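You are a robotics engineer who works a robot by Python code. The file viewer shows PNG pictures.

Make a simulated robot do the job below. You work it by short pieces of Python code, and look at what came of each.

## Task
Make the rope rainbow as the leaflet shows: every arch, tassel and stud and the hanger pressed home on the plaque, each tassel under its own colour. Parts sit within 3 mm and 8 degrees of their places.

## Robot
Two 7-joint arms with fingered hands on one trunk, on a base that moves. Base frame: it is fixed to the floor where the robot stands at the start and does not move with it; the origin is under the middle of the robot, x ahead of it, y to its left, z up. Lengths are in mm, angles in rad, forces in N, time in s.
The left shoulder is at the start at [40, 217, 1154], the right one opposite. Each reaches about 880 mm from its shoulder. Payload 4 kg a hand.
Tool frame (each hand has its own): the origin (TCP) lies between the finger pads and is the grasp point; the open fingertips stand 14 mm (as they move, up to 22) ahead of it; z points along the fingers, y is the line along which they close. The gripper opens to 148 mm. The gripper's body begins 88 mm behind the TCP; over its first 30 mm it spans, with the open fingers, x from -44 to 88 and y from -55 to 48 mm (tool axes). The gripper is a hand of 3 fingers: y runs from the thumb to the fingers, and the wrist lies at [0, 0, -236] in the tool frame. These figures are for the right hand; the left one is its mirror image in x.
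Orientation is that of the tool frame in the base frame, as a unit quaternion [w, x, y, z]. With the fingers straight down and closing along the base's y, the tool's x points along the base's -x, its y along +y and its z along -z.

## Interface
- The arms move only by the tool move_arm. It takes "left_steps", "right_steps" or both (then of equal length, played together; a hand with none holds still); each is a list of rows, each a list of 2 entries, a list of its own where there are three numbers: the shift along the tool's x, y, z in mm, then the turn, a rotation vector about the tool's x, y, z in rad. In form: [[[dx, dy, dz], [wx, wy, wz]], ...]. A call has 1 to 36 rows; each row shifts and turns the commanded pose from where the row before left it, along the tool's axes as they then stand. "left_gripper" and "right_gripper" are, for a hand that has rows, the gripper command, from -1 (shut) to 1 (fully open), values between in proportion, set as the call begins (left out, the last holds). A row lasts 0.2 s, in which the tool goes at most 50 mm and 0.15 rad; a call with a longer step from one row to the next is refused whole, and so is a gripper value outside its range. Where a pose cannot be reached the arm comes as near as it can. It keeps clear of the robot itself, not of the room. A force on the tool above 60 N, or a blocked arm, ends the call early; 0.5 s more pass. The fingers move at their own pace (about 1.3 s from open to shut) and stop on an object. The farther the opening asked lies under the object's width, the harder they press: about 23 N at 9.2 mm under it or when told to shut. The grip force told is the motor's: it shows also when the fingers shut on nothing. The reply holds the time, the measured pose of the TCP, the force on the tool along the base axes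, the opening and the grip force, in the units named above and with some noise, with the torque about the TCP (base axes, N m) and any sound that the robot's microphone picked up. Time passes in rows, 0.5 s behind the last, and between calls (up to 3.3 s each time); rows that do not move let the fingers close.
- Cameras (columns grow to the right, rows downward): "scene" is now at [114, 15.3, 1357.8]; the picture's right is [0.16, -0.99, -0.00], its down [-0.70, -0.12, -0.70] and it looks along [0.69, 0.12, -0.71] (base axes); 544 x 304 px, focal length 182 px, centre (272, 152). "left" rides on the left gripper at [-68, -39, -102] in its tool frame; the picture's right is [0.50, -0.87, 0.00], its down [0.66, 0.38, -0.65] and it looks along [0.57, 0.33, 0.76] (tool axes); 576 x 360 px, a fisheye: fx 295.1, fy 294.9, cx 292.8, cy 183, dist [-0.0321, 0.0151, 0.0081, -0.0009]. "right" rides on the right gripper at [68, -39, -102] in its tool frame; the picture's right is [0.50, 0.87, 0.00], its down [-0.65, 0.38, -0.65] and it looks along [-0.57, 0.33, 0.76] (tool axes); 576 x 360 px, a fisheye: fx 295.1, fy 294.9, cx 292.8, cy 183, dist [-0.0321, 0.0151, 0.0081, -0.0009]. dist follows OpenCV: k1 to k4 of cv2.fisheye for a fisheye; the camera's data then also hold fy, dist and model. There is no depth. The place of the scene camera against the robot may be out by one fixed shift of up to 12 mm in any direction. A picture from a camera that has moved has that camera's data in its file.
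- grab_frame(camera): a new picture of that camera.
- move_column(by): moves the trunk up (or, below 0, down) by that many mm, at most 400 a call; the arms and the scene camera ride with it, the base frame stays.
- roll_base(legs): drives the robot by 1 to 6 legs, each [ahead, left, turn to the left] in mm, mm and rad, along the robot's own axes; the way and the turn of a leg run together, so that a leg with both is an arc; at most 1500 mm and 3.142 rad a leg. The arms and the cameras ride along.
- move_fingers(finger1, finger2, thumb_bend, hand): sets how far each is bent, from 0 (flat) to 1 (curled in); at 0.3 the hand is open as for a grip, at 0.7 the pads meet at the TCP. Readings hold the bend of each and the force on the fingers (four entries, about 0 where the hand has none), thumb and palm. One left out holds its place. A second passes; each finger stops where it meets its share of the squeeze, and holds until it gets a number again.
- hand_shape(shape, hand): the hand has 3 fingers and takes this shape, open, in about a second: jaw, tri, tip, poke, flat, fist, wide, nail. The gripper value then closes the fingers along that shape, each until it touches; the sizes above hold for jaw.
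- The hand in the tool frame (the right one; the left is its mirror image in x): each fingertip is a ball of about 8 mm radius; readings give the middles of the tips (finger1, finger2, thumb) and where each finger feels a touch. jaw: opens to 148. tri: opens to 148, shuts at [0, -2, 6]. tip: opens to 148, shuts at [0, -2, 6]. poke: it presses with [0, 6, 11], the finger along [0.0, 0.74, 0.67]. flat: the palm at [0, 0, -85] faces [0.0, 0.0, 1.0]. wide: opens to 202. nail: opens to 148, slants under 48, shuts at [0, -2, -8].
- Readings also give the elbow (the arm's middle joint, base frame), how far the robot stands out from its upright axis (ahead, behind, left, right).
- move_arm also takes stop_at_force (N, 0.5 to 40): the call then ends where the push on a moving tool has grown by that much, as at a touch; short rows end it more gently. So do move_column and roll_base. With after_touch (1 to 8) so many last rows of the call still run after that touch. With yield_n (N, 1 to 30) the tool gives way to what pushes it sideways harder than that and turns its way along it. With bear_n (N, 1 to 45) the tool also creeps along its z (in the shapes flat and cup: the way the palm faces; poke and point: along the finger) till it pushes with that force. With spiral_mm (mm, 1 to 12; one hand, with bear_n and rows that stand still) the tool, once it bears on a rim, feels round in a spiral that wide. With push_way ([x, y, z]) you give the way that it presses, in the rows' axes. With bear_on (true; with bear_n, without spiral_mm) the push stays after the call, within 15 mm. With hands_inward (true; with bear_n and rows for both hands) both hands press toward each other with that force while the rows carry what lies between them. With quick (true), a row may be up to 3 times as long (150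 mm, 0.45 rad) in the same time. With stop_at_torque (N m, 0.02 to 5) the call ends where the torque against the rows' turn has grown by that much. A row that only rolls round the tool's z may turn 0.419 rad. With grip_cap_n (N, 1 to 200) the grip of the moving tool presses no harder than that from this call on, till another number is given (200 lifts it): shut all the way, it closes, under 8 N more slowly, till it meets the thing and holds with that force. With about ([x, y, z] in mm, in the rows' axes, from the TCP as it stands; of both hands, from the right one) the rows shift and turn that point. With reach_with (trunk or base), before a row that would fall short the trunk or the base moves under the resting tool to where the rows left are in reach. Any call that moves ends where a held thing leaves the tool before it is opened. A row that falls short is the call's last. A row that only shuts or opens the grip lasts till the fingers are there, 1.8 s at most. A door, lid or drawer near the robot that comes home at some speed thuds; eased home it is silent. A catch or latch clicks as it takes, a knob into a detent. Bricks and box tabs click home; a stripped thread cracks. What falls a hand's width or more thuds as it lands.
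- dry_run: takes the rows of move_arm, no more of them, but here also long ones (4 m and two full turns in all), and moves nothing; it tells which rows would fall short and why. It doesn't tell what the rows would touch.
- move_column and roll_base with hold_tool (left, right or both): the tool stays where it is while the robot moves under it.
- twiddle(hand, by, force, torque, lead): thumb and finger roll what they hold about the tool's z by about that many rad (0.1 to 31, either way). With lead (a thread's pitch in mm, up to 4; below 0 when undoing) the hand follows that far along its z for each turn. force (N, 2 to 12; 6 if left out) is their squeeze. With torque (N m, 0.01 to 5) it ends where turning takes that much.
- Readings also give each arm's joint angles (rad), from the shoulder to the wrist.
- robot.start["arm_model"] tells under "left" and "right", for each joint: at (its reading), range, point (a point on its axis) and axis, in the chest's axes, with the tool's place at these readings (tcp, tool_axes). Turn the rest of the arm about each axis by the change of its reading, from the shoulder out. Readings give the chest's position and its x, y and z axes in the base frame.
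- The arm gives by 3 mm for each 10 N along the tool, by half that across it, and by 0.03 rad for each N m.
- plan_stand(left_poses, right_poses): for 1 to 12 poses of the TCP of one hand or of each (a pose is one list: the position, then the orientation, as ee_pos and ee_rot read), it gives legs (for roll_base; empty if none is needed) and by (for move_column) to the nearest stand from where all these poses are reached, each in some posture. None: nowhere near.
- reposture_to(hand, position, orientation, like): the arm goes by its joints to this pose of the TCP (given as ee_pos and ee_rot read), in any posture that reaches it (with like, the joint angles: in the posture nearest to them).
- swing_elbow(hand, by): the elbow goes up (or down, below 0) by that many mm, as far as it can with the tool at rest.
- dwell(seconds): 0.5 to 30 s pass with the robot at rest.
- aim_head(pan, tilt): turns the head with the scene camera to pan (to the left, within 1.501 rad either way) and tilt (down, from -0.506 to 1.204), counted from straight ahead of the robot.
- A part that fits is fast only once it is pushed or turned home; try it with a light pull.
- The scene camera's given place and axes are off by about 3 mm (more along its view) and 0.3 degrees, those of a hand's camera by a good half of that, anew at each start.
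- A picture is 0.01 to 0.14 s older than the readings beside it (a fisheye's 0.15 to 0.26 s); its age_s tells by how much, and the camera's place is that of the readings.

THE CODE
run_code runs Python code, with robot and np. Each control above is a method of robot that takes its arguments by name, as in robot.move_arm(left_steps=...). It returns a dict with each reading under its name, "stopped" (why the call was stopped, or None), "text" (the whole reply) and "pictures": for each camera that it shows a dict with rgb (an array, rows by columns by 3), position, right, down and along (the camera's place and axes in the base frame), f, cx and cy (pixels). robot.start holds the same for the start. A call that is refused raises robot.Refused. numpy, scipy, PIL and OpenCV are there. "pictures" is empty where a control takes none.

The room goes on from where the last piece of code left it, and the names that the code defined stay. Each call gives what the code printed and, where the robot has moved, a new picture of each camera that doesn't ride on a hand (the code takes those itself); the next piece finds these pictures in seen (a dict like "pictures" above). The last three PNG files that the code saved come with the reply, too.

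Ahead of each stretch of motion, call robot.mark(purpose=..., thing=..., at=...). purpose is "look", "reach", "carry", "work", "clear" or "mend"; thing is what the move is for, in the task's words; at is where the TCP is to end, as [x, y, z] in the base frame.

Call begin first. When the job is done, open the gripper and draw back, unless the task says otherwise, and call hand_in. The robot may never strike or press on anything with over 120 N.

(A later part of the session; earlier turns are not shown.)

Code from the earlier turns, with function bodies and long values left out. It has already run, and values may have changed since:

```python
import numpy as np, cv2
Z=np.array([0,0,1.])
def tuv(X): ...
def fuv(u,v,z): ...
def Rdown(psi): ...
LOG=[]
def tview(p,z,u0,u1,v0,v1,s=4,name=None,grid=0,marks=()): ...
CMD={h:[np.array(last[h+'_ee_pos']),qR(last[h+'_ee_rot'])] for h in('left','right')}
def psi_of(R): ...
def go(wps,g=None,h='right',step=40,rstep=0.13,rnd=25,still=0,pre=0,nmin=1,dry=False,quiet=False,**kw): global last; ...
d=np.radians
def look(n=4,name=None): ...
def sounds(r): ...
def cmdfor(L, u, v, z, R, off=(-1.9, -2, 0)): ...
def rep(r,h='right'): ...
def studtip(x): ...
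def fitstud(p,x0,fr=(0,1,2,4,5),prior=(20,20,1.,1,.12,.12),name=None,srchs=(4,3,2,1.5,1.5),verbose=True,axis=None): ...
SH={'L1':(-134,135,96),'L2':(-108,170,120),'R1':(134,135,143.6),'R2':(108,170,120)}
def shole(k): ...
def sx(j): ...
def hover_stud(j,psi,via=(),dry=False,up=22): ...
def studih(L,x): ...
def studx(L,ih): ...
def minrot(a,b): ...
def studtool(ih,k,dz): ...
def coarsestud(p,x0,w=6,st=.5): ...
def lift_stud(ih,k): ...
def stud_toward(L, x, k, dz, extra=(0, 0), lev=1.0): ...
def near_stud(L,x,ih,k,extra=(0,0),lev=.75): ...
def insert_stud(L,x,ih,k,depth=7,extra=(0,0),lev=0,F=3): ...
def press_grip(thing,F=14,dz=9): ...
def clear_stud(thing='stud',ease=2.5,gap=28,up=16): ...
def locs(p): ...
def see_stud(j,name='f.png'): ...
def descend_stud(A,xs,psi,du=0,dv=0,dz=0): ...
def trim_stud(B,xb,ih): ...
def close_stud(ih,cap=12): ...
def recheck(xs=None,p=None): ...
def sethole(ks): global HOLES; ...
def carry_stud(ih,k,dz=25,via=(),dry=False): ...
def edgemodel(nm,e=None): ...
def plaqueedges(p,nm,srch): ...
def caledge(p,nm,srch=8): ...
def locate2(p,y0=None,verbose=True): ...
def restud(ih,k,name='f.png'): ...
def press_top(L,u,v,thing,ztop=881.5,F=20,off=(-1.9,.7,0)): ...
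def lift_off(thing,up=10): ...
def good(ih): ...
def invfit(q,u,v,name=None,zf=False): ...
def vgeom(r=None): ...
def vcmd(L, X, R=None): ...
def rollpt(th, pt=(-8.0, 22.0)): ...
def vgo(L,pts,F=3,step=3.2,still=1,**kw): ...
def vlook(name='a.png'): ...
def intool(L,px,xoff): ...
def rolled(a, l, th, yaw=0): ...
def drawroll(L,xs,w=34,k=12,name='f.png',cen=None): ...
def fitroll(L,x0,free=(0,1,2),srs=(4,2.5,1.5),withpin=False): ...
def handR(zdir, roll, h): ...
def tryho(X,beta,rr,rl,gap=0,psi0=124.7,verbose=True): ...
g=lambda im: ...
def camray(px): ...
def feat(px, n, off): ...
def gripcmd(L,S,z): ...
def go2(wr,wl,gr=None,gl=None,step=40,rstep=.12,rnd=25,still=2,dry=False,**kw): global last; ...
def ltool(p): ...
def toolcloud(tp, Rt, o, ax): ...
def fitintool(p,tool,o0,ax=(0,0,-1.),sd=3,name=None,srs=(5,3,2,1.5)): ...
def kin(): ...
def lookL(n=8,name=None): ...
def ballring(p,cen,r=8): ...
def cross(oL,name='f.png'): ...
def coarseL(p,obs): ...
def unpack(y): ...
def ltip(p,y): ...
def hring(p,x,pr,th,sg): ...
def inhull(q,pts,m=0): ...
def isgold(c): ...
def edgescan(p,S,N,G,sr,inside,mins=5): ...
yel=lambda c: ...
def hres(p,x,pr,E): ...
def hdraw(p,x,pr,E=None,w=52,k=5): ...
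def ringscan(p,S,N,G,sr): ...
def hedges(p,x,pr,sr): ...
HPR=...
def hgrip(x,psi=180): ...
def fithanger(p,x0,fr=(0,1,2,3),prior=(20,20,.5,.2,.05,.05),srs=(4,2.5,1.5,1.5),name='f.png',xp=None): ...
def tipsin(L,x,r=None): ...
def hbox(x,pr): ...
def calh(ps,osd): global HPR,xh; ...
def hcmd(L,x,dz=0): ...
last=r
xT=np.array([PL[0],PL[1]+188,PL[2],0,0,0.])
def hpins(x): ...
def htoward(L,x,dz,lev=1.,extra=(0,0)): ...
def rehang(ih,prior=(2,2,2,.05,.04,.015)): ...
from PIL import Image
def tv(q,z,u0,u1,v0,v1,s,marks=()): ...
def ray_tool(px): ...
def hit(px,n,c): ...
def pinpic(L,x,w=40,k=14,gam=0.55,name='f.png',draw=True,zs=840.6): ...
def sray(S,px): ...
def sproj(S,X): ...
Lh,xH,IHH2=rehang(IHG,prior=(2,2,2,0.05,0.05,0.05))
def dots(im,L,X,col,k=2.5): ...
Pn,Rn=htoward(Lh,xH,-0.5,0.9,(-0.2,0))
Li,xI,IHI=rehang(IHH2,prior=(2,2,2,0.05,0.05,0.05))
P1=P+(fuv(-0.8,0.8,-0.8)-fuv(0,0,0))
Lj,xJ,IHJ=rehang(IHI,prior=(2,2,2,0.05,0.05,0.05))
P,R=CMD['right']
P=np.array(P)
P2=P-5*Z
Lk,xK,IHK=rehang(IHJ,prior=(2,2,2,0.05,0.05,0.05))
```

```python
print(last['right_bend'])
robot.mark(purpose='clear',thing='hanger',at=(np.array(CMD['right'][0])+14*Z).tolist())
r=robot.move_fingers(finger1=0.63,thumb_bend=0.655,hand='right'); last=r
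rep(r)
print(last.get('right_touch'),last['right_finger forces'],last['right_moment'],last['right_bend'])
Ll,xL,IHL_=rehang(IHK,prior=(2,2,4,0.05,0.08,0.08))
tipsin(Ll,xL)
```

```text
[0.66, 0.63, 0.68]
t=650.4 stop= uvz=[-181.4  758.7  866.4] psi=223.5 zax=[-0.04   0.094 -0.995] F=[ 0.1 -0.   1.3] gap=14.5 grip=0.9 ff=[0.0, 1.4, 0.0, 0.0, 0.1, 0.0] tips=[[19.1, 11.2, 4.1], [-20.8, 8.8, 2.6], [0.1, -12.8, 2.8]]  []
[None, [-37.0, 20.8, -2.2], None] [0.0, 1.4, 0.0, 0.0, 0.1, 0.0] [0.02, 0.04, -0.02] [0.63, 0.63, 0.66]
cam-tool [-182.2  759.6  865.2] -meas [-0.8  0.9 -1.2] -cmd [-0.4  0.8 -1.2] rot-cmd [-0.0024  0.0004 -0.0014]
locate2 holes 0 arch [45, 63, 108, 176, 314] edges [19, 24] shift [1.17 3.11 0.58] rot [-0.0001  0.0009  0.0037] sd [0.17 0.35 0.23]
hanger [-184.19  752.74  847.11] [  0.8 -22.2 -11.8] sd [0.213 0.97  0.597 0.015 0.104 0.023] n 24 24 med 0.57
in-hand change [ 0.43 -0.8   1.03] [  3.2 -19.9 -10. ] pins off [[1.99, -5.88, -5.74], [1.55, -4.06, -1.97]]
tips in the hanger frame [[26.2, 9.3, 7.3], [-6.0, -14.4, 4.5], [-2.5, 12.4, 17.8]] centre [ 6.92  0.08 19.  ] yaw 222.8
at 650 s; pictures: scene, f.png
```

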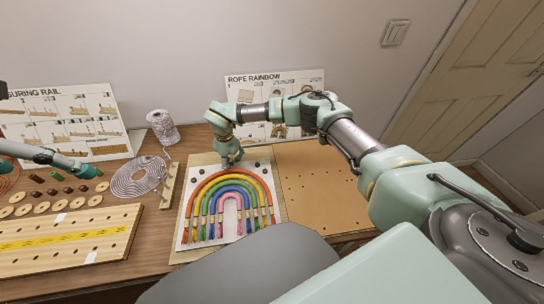

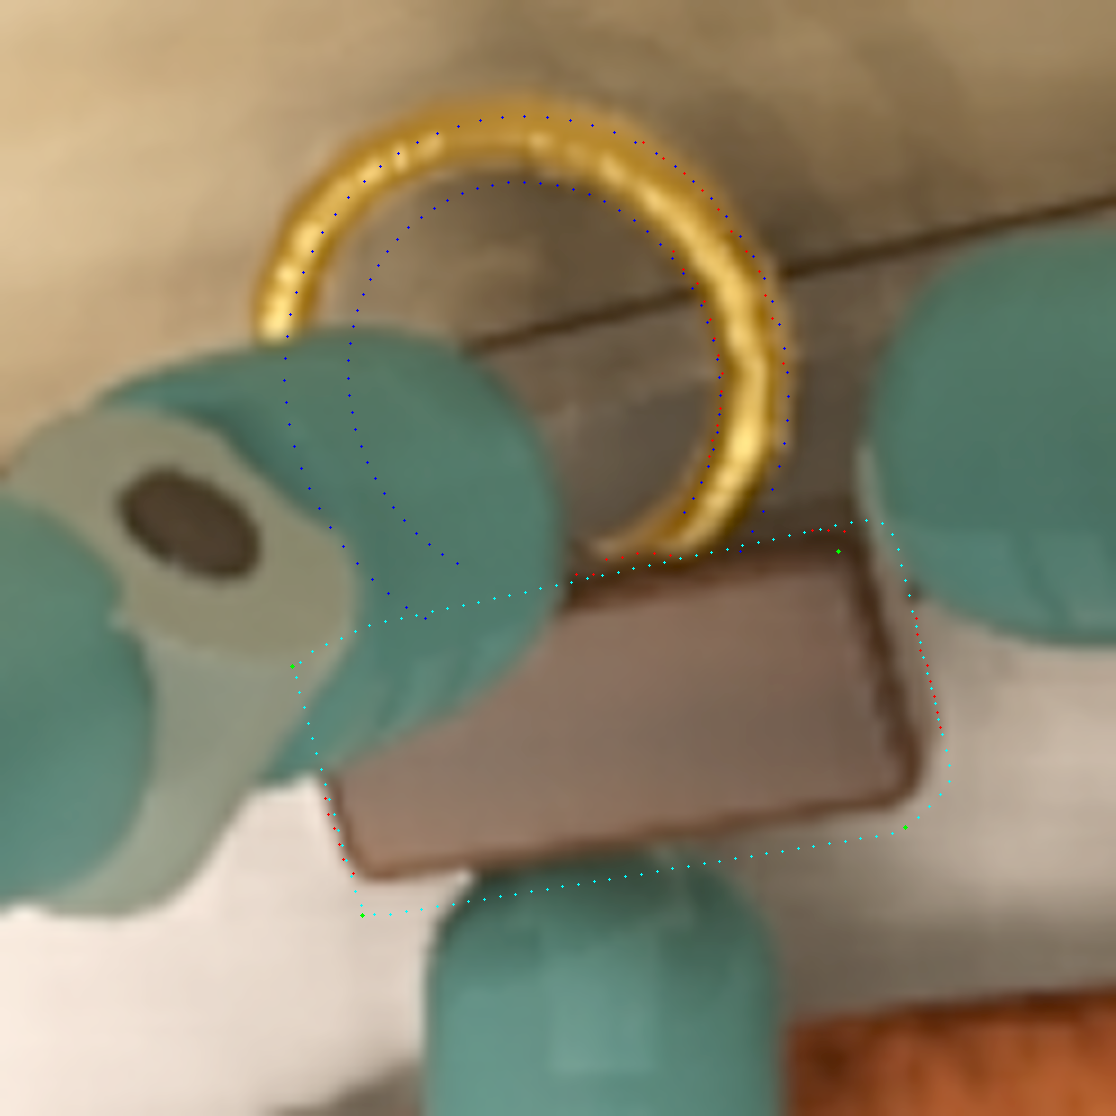

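```python
import io, contextlib
def hscore(L,x):
    E=hedges(L,x,HPR,1.5)
    r_=hres(L,x,HPR,E)
    return len(r_), np.sum(np.exp(-(np.asarray(r_)/1.0)**2))
def multifit(L,starts,prior=(3,3,4,0.08,0.25,0.15)):
    res_=[]
    for x0 in starts:
        try:
            with contextlib.redirect_stdout(io.StringIO()):
                x=fithanger(L,np.array(x0,float),fr=(0,1,2,3,4,5),prior=prior,srs=(4,3,2,1.5,1.5),name=None)
            res_.append((hscore(L,x)[1],x))
        except Exception as e: print('fail',e)
    res_.sort(key=lambda t:-t[0])
    for s,x in res_[:5]: print(round(s,1),x[:3].round(2),np.degrees(x[3:]).round(1))
    x=res_[0][1]
    x=fithanger(L,x,fr=(0,1,2,3,4,5),prior=prior,srs=(1.5,1.5))
    return x
starts=[(-184.6,v,z,0,d(pt),0) for z in (841.5,844,846) for pt in (0,-10,-20) for v in (753.5,755.5)]
xL=multifit(Ll,starts)
print(hpins(xL)); tipsin(Ll,xL)
```

```text
59.8 [-184.86  754.69  845.44] [  0.4 -11.8  -6.9]
59.7 [-184.85  754.68  845.47] [  0.5 -12.   -6.9]
59.2 [-184.89  754.68  845.37] [  0.4 -11.8  -6.8]
58.0 [-184.92  754.61  845.32] [  0.4 -12.   -6.8]
57.7 [-184.91  754.62  845.32] [  0.4 -12.   -6.7]
hanger [-184.92  754.67  845.34] [  0.2 -11.7  -6.8] sd [0.081 0.112 0.198 0.003 0.01  0.009] n 43 81 med 0.84
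[[ 0.20323973 -1.64213129 -7.43483235]
 [ 0.06219874 -1.09680547 -5.12737343]]
tips in the hanger frame [[25.9, 9.4, 8.9], [-5.0, -15.9, 7.8], [-3.6, 13.0, 16.2]] centre [ 5.99  1.51 20.44] yaw 223.4
at 650 s; pictures: f.png
```

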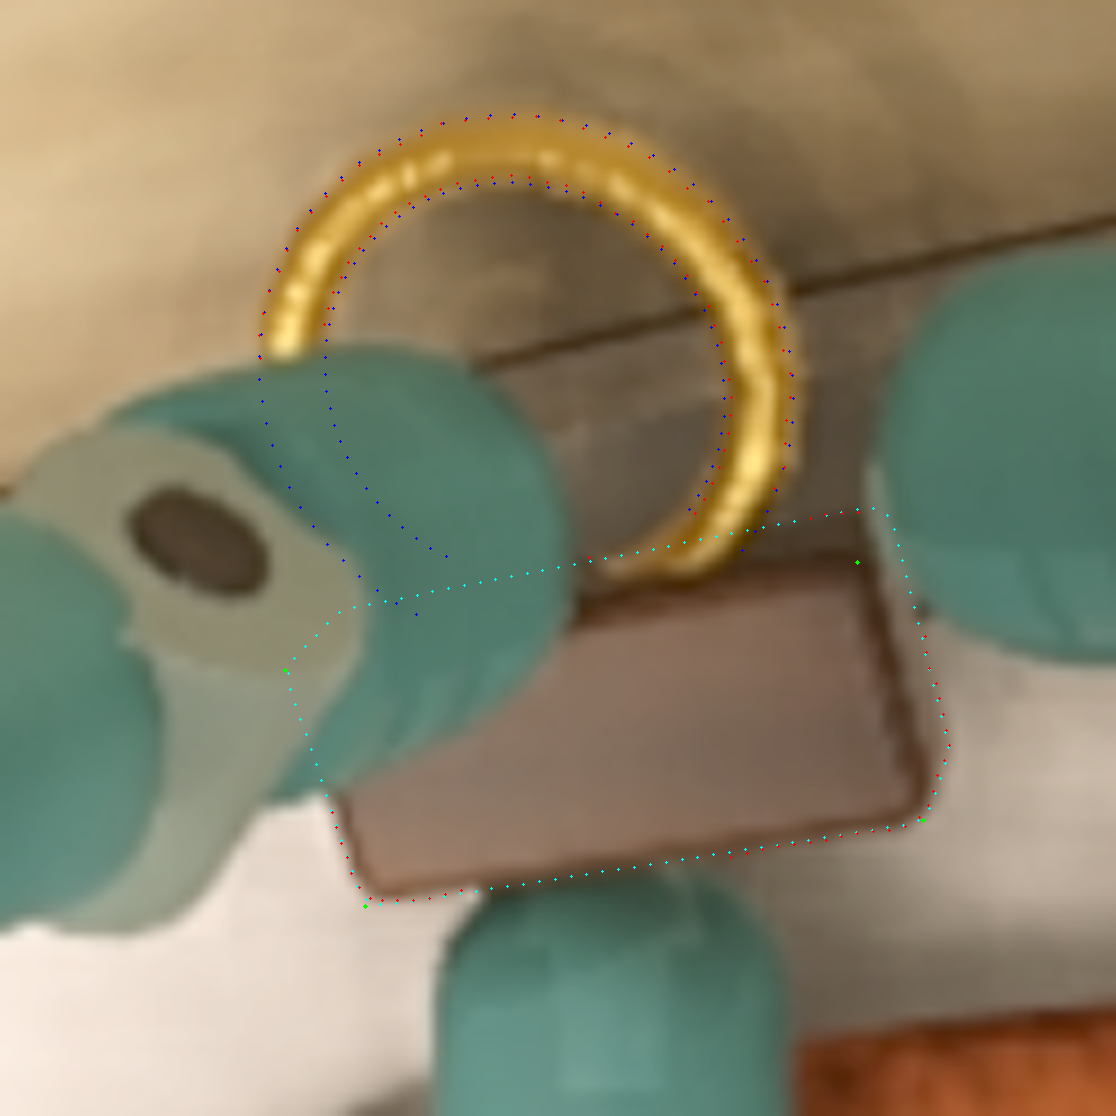

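```python
P,R=CMD['right']; P=np.array(P)
Rp=Rdown(d(180)) if abs(np.degrees(psi_of(Rdown(d(180))))%360-180)<1 else Rdown(180)
print(np.degrees(psi_of(Rp)))
Pp=cmdfor(Ll,-184.6,756.5,881.5,Rp,off=(-1.9,0.7,0))
print(tuv(P),tuv(Pp))
robot.mark(purpose='reach',thing='hanger',at=Pp.tolist())
r=go([(P+13*Z,R),(Pp,Rp)],step=5,rstep=0.12,rnd=2,still=1)
print(last.get('right_touch'),last['right_finger forces'])
Lm=locate2(look(10),y0=np.zeros(6))
xM=multifit(Lm,[(-184.6,v,z,0,d(pt),0) for z in (841.5,845) for pt in (0,-12) for v in (753.5,755.5)],prior=(3,3,4,0.08,0.25,0.08))
print(hpins(xM)); tipsin(Lm,xM)
```

```text
180.0
[-181.809546    758.72844878  866.4       ] [-183.66464271  753.35475405  882.11063907]
t=652.7 stop= uvz=[-182.2  752.9  881.5] psi=180.1 zax=[-0.004 -0.001 -1.   ] F=[ 0.4 -0.1 -0.4] gap=18.4 grip=0.0 ff=[0.0, 0.0, 0.0, 0.0, 0.0, 0.1] tips=[[17.9, 11.5, 6.2], [-20.3, 10.0, 3.5], [0.9, -17.3, 4.6]]  []
None [0.0, 0.0, 0.0, 0.0, 0.0, 0.1]
cam-tool [-183.   753.5  880.9] -meas [-0.8  0.7 -0.6] -cmd [ 0.7  0.2 -1.2] rot-cmd [-0.0011  0.0063  0.0021]
locate2 holes 0 arch [50, 101, 241, 316, 322] edges [37, 6] shift [-0.57  5.26  0.86] rot [ 0.0006 -0.0009  0.0344] sd [0.19 0.28 0.28]
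102.2 [-184.82  754.24  841.03] [0.1 0.7 0.3]
102.2 [-184.81  754.24  841.04] [0.2 0.7 0.3]
101.6 [-184.81  754.25  841.04] [0.1 0.8 0.2]
101.4 [-184.82  754.25  841.03] [0.1 0.8 0.2]
101.2 [-184.81  754.25  841.03] [0.1 0.7 0.1]
hanger [-184.82  754.24  841.04] [0.1 0.8 0.4] sd [0.172 0.082 0.29  0.003 0.007 0.009] n 68 69 med 0.4
[[ -1.01202599   0.3077382  -10.79817923]
 [ -1.01247566   0.36165546 -10.92097824]]
tips in the hanger frame [[18.9, -9.5, 28.6], [-19.3, -9.3, 31.2], [1.0, 18.7, 29.8]] centre [ 0.66  1.54 40.61] yaw 181.9
at 653 s; pictures: scene, f.png
```

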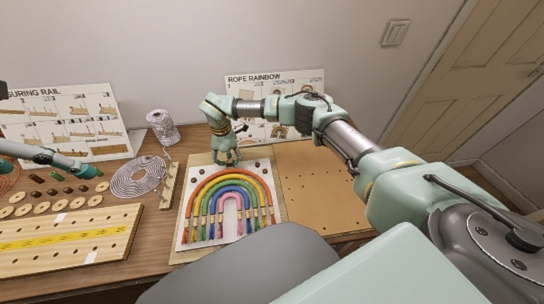

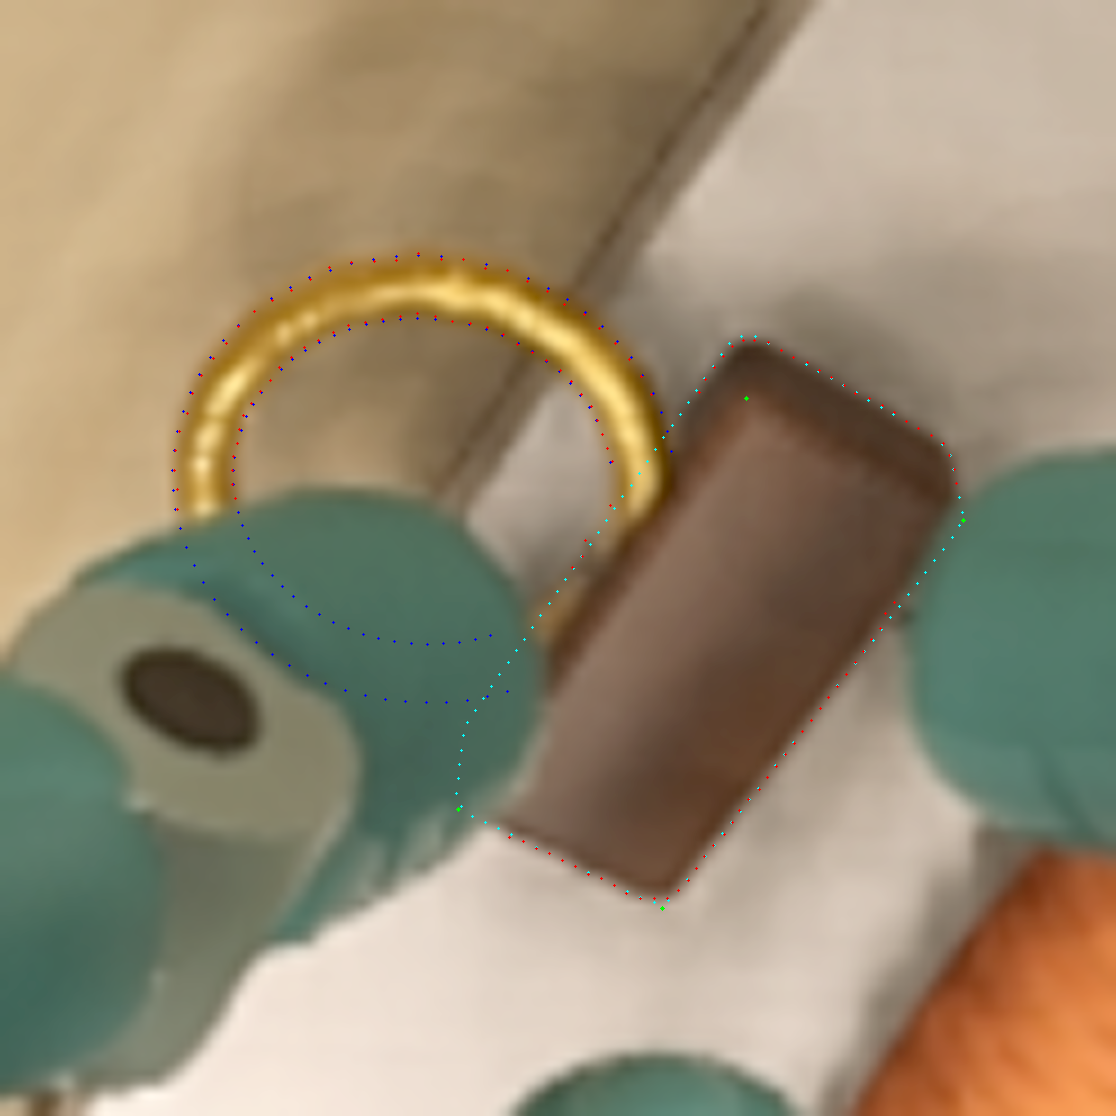

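```python
Lm=locate2(look(10),y0=np.zeros(6))
xM=fithanger(Lm,xM,fr=(0,1,2,3,4,5),prior=(3,3,4,0.08,0.25,0.08),srs=(3,2,1.5))
tipsin(Lm,xM)
Pq=cmdfor(Lm,xM[0],xM[1]+4.0,874.5,Rp,off=(-1.9,0.7,0))
print(tuv(np.array(CMD['right'][0])),tuv(Pq))
```

```text
cam-tool [-183.   753.5  880.9] -meas [-0.8  0.7 -0.6] -cmd [ 0.7  0.2 -1.2] rot-cmd [-0.0011  0.0063  0.0021]
locate2 holes 0 arch [51, 101, 241, 318, 324] edges [36, 6] shift [-0.56  5.26  0.87] rot [ 0.0006 -0.0009  0.0344] sd [0.19 0.28 0.28]
hanger [-184.84  754.23  840.99] [0.2 0.7 0.4] sd [0.173 0.082 0.292 0.003 0.007 0.009] n 68 69 med 0.42
tips in the hanger frame [[19.0, -9.5, 28.6], [-19.3, -9.3, 31.3], [1.0, 18.7, 29.8]] centre [ 0.67  1.53 40.66] yaw 181.9
[-183.66464271  753.35475405  882.11063907] [-184.54940595  755.76171272  874.95199276]
at 653 s; pictures: f.png
```

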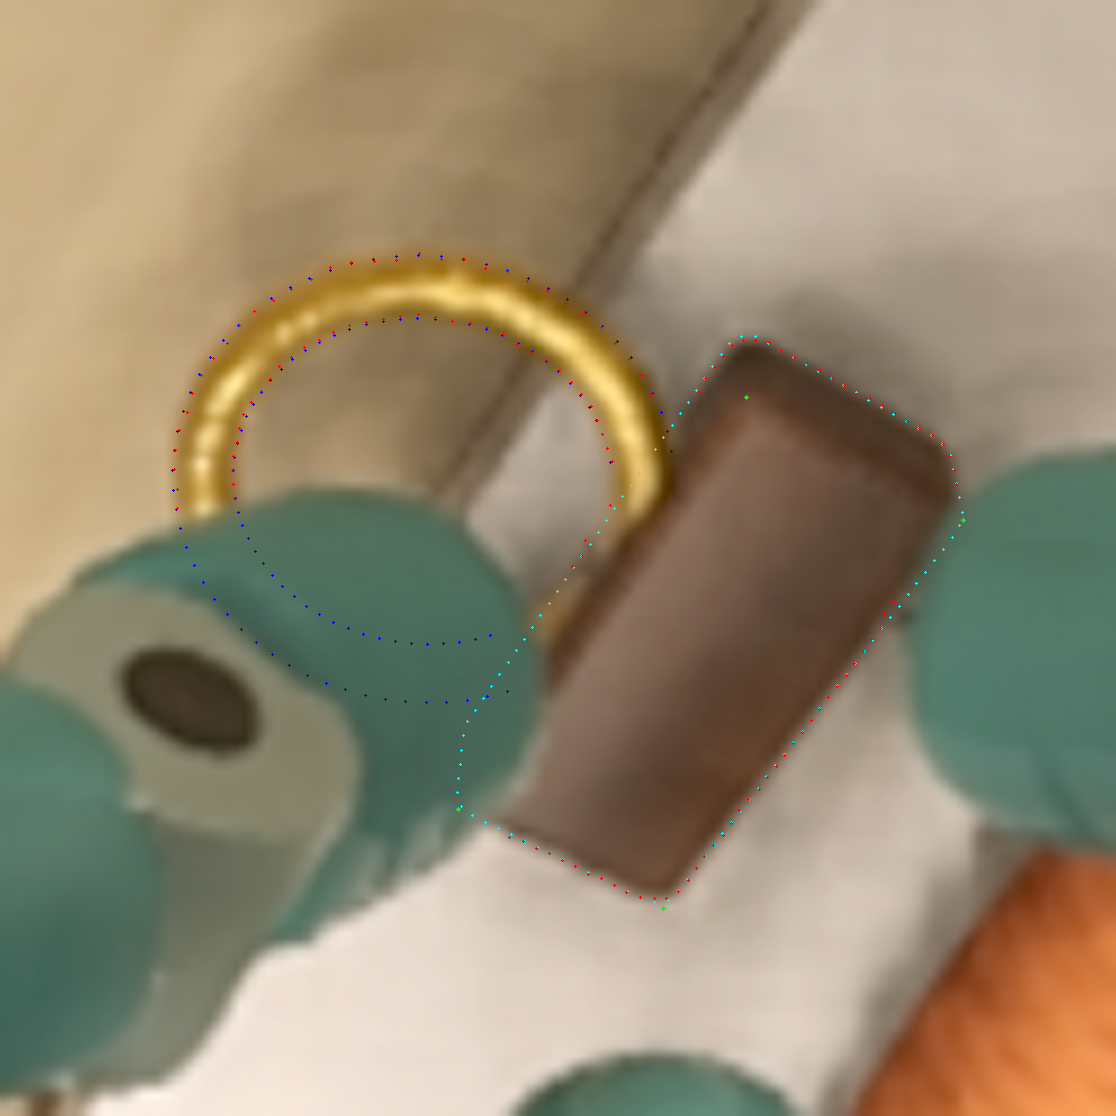

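```python
P,R=CMD['right']; P=np.array(P)
robot.mark(purpose='work',thing='hanger',at=(Pq-5*Z).tolist())
r=go([(Pq+2.5*Z,Rp),(Pq-16*Z,Rp)],g=-1,grip_cap_n=23,pre=1,step=4.5,rnd=1,stop_at_force=20)
CMD['right'][1]=Rp
print(last.get('right_touch'),last['right_finger forces'],last['right_moment'])
print(last['text'].split('head pan')[-1]); print([l for l in last['text'].split('\n') if 'sound' in l or 'snap' in l or 'pop' in l or 'click' in l])
```

```text
t=655.0 stop=stopped in row 8 (right hand): the force on the tool changed by as muc uvz=[-184.5  757.4  870.8] psi=180.1 zax=[-0.    -0.003 -1.   ] F=[ 1.5 -1.   2.5] gap=0.0 grip=22.4 ff=[0.0, 0.1, 0.0, 0.1, 0.0, 0.0] tips=[[6.1, 4.2, 6.0], [-4.7, 3.8, 4.5], [-0.4, -3.5, 5.9]] SOUND ['heard: snap'] []
None [0.0, 0.1, 0.0, 0.1, 0.0, 0.0] [-0.05, -0.01, 0.0]
, tilt: [-0.45, 0.848]
heard: snap
stopped in row 8 (right hand): the force on the tool changed by as much as was asked; the commanded pose now lies on the row's line, as far along as the tool got
['heard: snap']
at 655 s; pictures: scene
```

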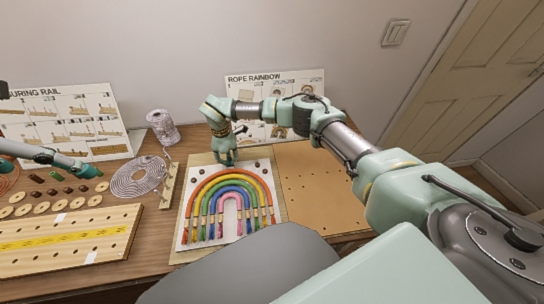

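```python
print(type(LOG[0]),len(LOG))
for e in LOG:
    r_=e if isinstance(e,dict) else [t for t in e if isinstance(t,dict) and 'text' in t][0]
    s=[l for l in r_['text'].split('\n') if l.startswith('heard')]
    if s: print(r_['clock'],tuv(np.array(r_['right_ee_pos'])).round(0),s,np.round(r_['right_contact_force'],0))
Ln=locate2(look(10),y0=np.zeros(6))
xN=fithanger(Ln,xM,fr=(0,1,2,3,4,5),prior=(3,3,2,0.08,0.1,0.08),srs=(3,2,1.5))
tipsin(Ln,xN)
```

```text
<class 'dict'> 286
27.7 [-155.  565.  879.] ['heard: snap'] [-0.  0.  2.]
56.6 [-128.  570.  879.] ['heard: snap'] [-0. -0.  3.]
86.0 [-104.  567.  880.] ['heard: snap'] [ 0. -0.  3.]
106.8 [-76. 567. 880.] ['heard: snap'] [ 0. -0.  3.]
133.2 [-51. 567. 880.] ['heard: snap'] [ 0. -0.  4.]
198.8 [-158.  535.  877.] ['heard: snap'] [ 0. -0.  3.]
230.8 [-225.  525.  864.] ['heard: snap'] [ 2. -0.  2.]
239.4 [-242.  563.  878.] ['heard: snap'] [-2. -1.  2.]
263.9 [-132.  535.  877.] ['heard: snap'] [-0.  0.  2.]
267.2 [-155.  532.  877.] ['heard: snap'] [ 0. -0.  4.]
292.2 [-242.  535.  877.] ['heard: snap'] [0. 1. 2.]
316.1 [-108.  533.  876.] ['heard: snap'] [1. 0. 2.]
342.2 [-269.  534.  876.] ['heard: snap'] [-1. -0. -0.]
365.4 [-79. 534. 876.] ['heard: snap'] [0. 0. 1.]
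390.4 [-293.  534.  876.] ['heard: snap'] [0. 1. 1.]
394.0 [-267.  533.  877.] ['heard: snap'] [-1. -0.  4.]
417.8 [-55. 534. 878.] ['heard: snap'] [-2.  1.  2.]
441.3 [-320.  534.  876.] ['heard: snap'] [ 0. -1.  1.]
459.6 [-316.  697.  861.] ['heard: snap'] [-0. -0.  9.]
488.7 [-292.  733.  875.] ['heard: snap'] [-2. -2.  4.]
505.6 [-49. 698. 862.] ['heard: snap'] [0. 1. 9.]
591.5 [-75. 732. 875.] ['heard: snap'] [-3. -2.  4.]
655.0 [-184.  757.  871.] ['heard: snap'] [-0. -2.  2.]
cam-tool [-183.9  757.6  871.3] -meas [0.5 0.2 0.5] -cmd [0.5 0.2 0.5] rot-cmd [-0.0045  0.0026  0.0003]
locate2 holes 0 arch [83, 88, 179, 283, 287] edges [26] shift [1.39 2.04 0.12] rot [-0.0009  0.0003  0.004 ] sd [0.18 0.27 0.31]
hanger [-184.59  754.05  841.76] [-0.3  0.5  0.7] sd [0.224 0.079 0.433 0.005 0.007 0.011] n 23 82 med 0.49
tips in the hanger frame [[6.2, -0.0, 17.8], [-4.6, 0.3, 19.2], [-0.4, 7.6, 17.7]] centre [-0.06  4.27 29.64] yaw 180.6
at 655 s; pictures: f.png
```

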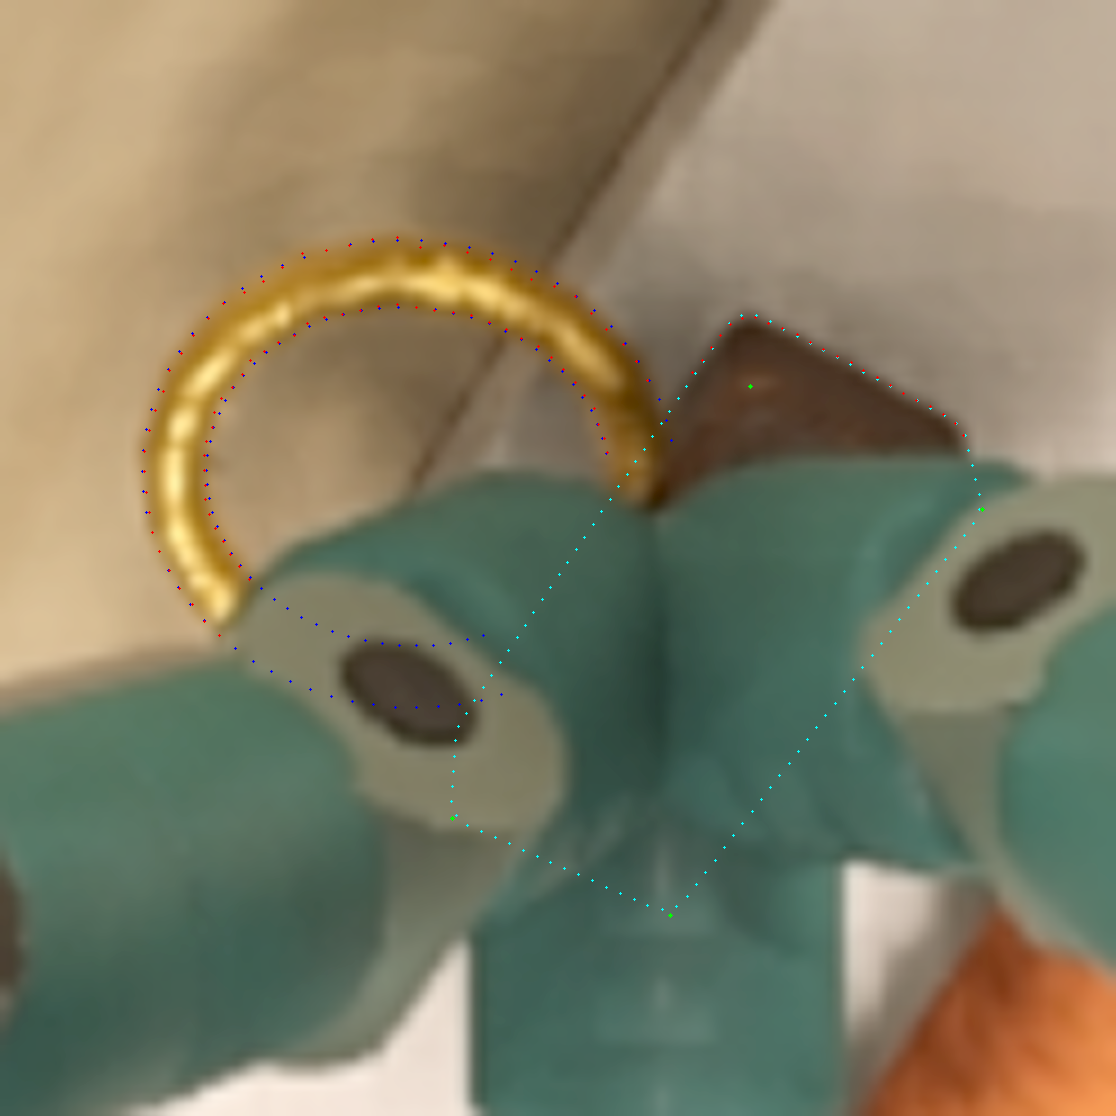

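```python
P,R=CMD['right']; P=np.array(P)
PF=fuv(-20,630,1030); RF=Rdown(d(170))
robot.mark(purpose='clear',thing='hanger',at=PF.tolist())
r=go([(P+32*Z,Rp)],step=14)
P1=np.array(CMD['right'][0])
r=go([(P1+60*Z,Rp),(PF,RF)],g=1,step=35,rnd=40,still=2)
print(sounds(r))
pf=look(10)
Image.fromarray(np.clip(pf['rgb'],0,255).astype(np.uint8)).resize((1440,900),Image.BICUBIC).save('r.png')
S=robot.grab_frame(camera='scene')['pictures']['scene']
Image.fromarray(S['rgb']).crop((150,50,370,270)).resize((1100,1100),Image.BICUBIC).save('s.png')
```

```text
t=656.2 stop= uvz=[-184.3  755.6  902.8] psi=180.2 zax=[-0.003  0.    -1.   ] F=[-0.9 -0.1  0.1] gap=0.0 grip=23.0 ff=[0.1, 0.0, 0.0, 0.0, 0.1, 0.0] tips=[[6.1, 4.2, 6.0], [-5.5, 4.2, 4.9], [-0.4, -3.5, 5.9]]  []
t=658.7 stop= uvz=[ -17.5  628.5 1030.4] psi=170.3 zax=[-0.006 -0.001 -1.   ] F=[0.1 0.1 0.5] gap=147.2 grip=0.1 ff=[0.0, 0.0, 0.0, 0.1, 0.1, 0.0] tips=[[70.6, 41.0, 5.9], [-70.7, 40.9, 6.3], [-0.2, -83.7, 5.4]]  []
[]
cam-tool [ -17.4  628.7 1030.1] -meas [ 0.1  0.2 -0.3] -cmd [ 2.6 -1.3  0.1] rot-cmd [-0.0028  0.0107  0.0057]
at 659 s; pictures: scene, r.png, s.png
```

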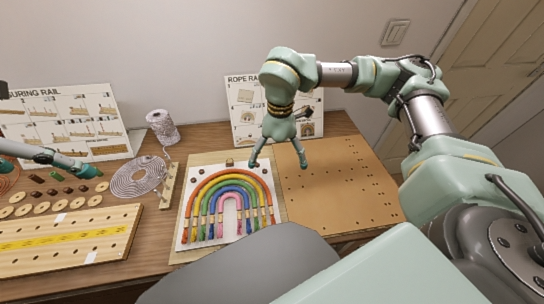

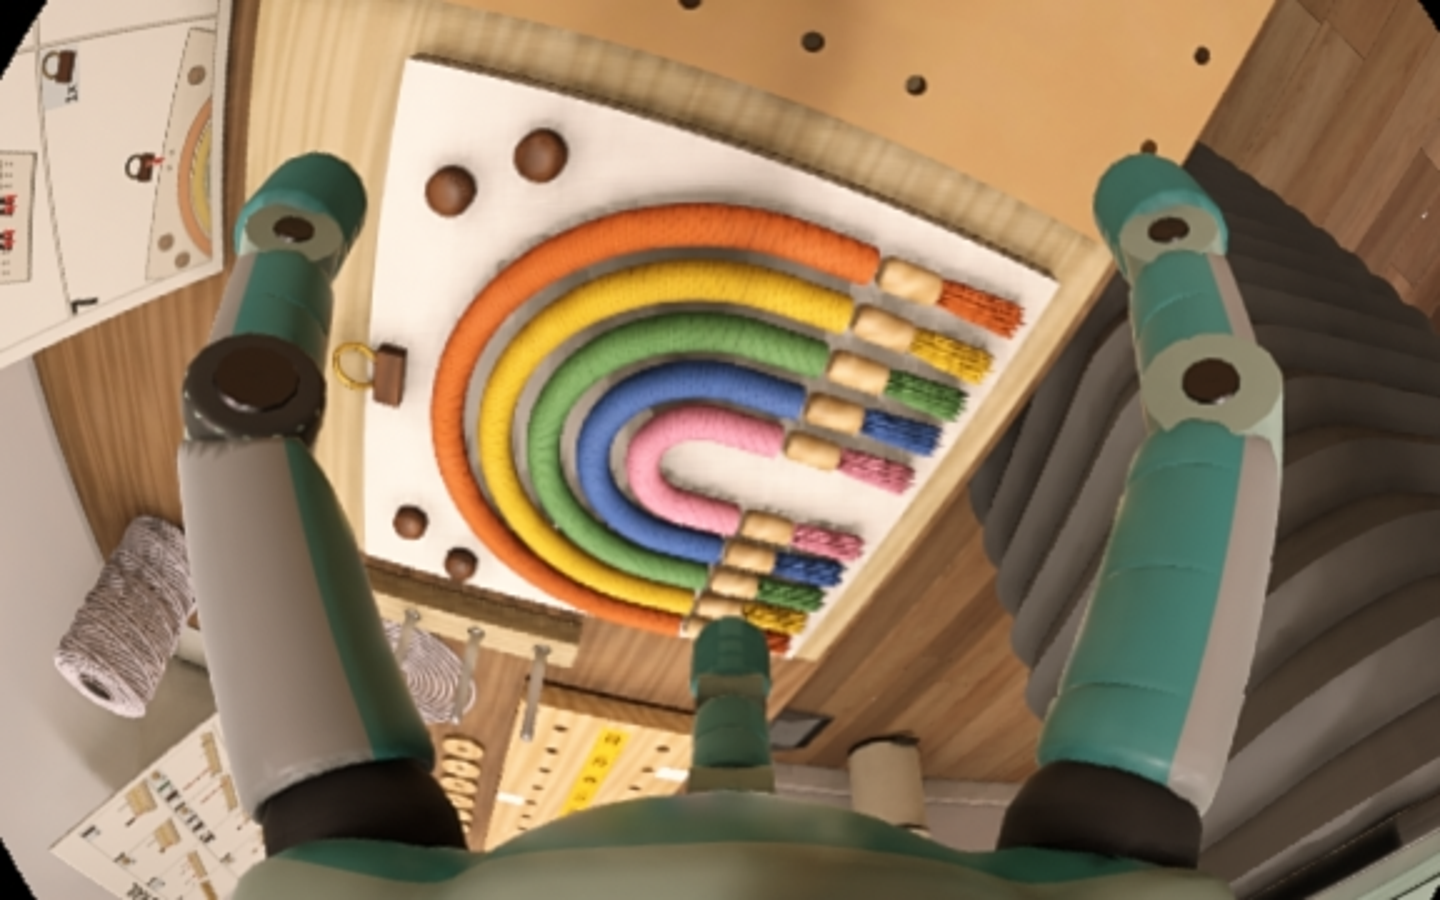

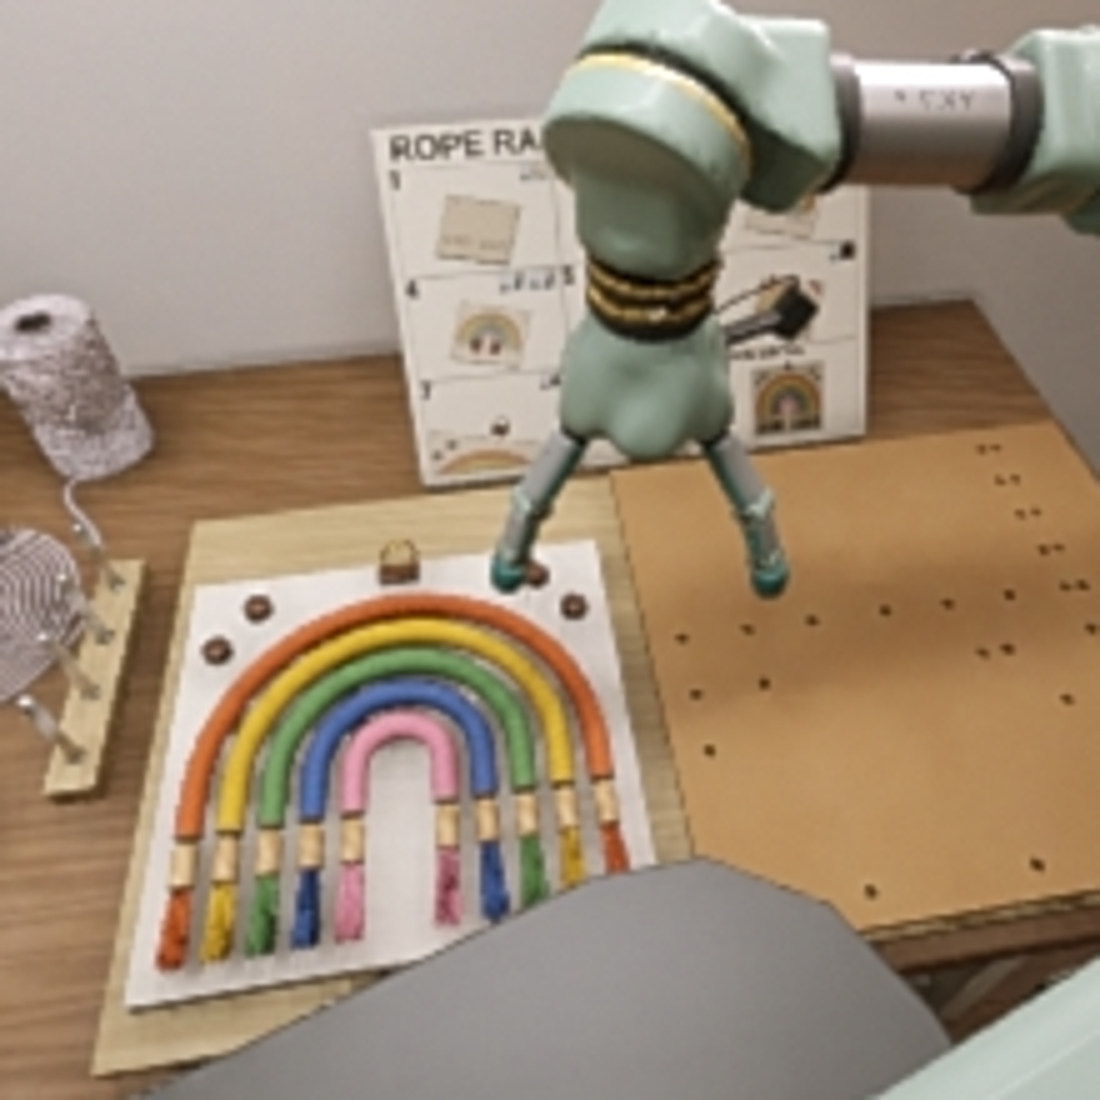

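```python
Lz=locate2(pf,y0=np.zeros(6))
xz=fithanger(Lz,xN,fr=(0,1,2,3),prior=(3,3,2,0.1,0.05,0.05),srs=(3,2,1.5),name=None)
print('hanger off',(xz[:3]-xT[:3]).round(1),np.degrees(xz[3]).round(1))
tview(Lz,851,-360,-10,440,800,s=3.2,name='t.png',marks=[tuple(tuv(shole(k))[:2]) for k in SH]+[(xT[0],xT[1])])
print(last['right_finger_gap'],last['left_finger_gap'],tuv(np.array(last['left_ee_pos'])).round(0))
print([ (r_['clock'],l) for r_ in LOG for l in r_['text'].split('\n') if l.startswith('heard') and 'snap' not in l])
```

```text
locate2 holes 0 arch [145, 242, 326, 382, 489] edges [] shift [2.08 2.23 0.72] rot [ 0.0017 -0.0006  0.0011] sd [0.75 0.47 0.66]
hanger [-188.36  756.1   837.07] [-0.6  0.5  0.7] sd [0.807 0.33  0.935 0.005] n 76 94 med 0.77
hanger off [-4.5  2.1 -4.8] -0.6
147.2 146.5 [-434.  473. 1192.]
[]
at 659 s; pictures: t.png
```

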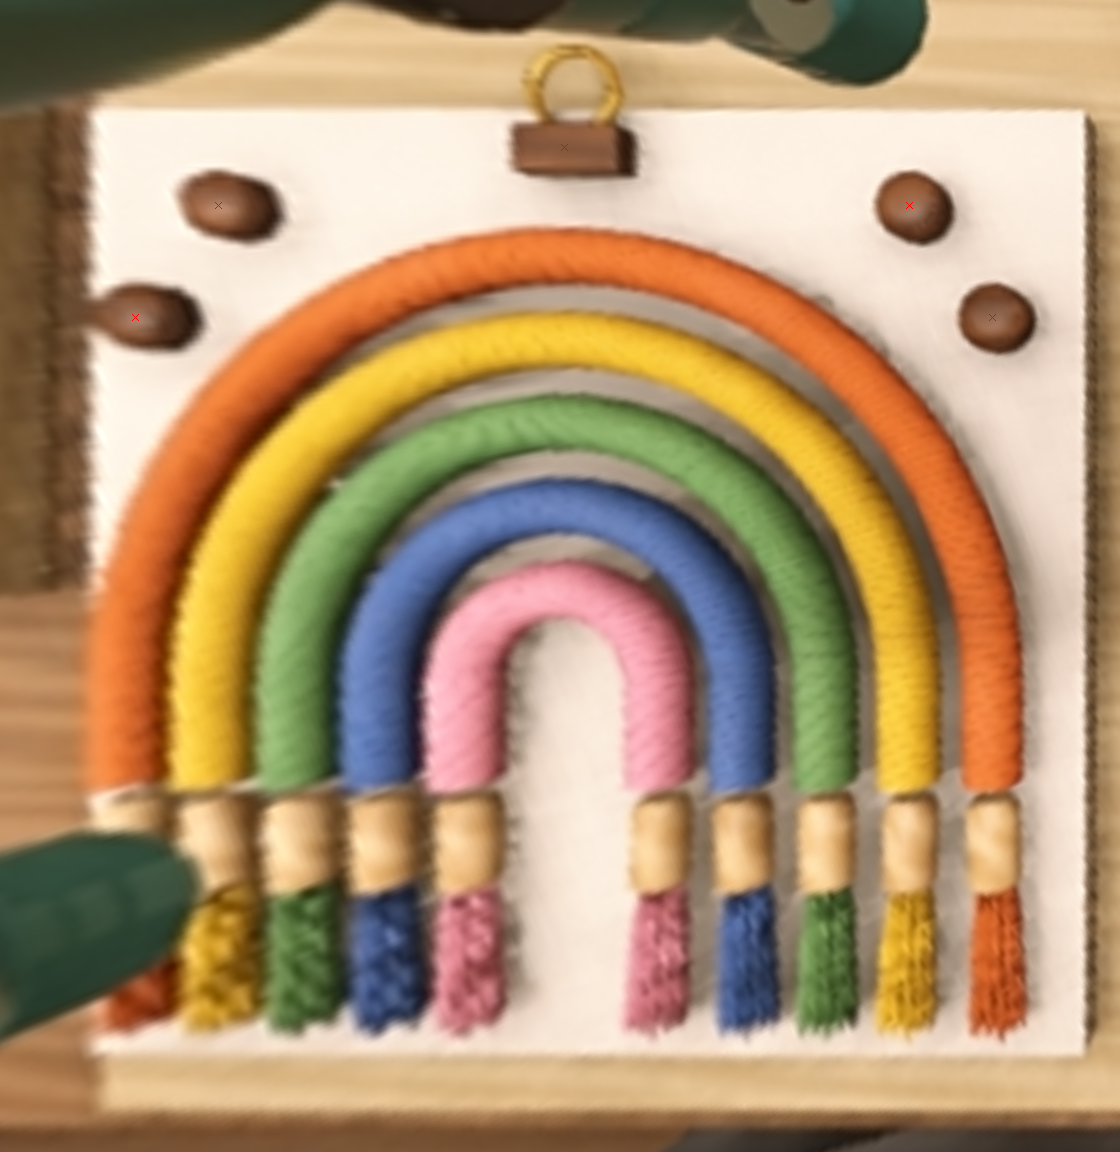

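Request:
hand_in()

```text
Handed in.
```

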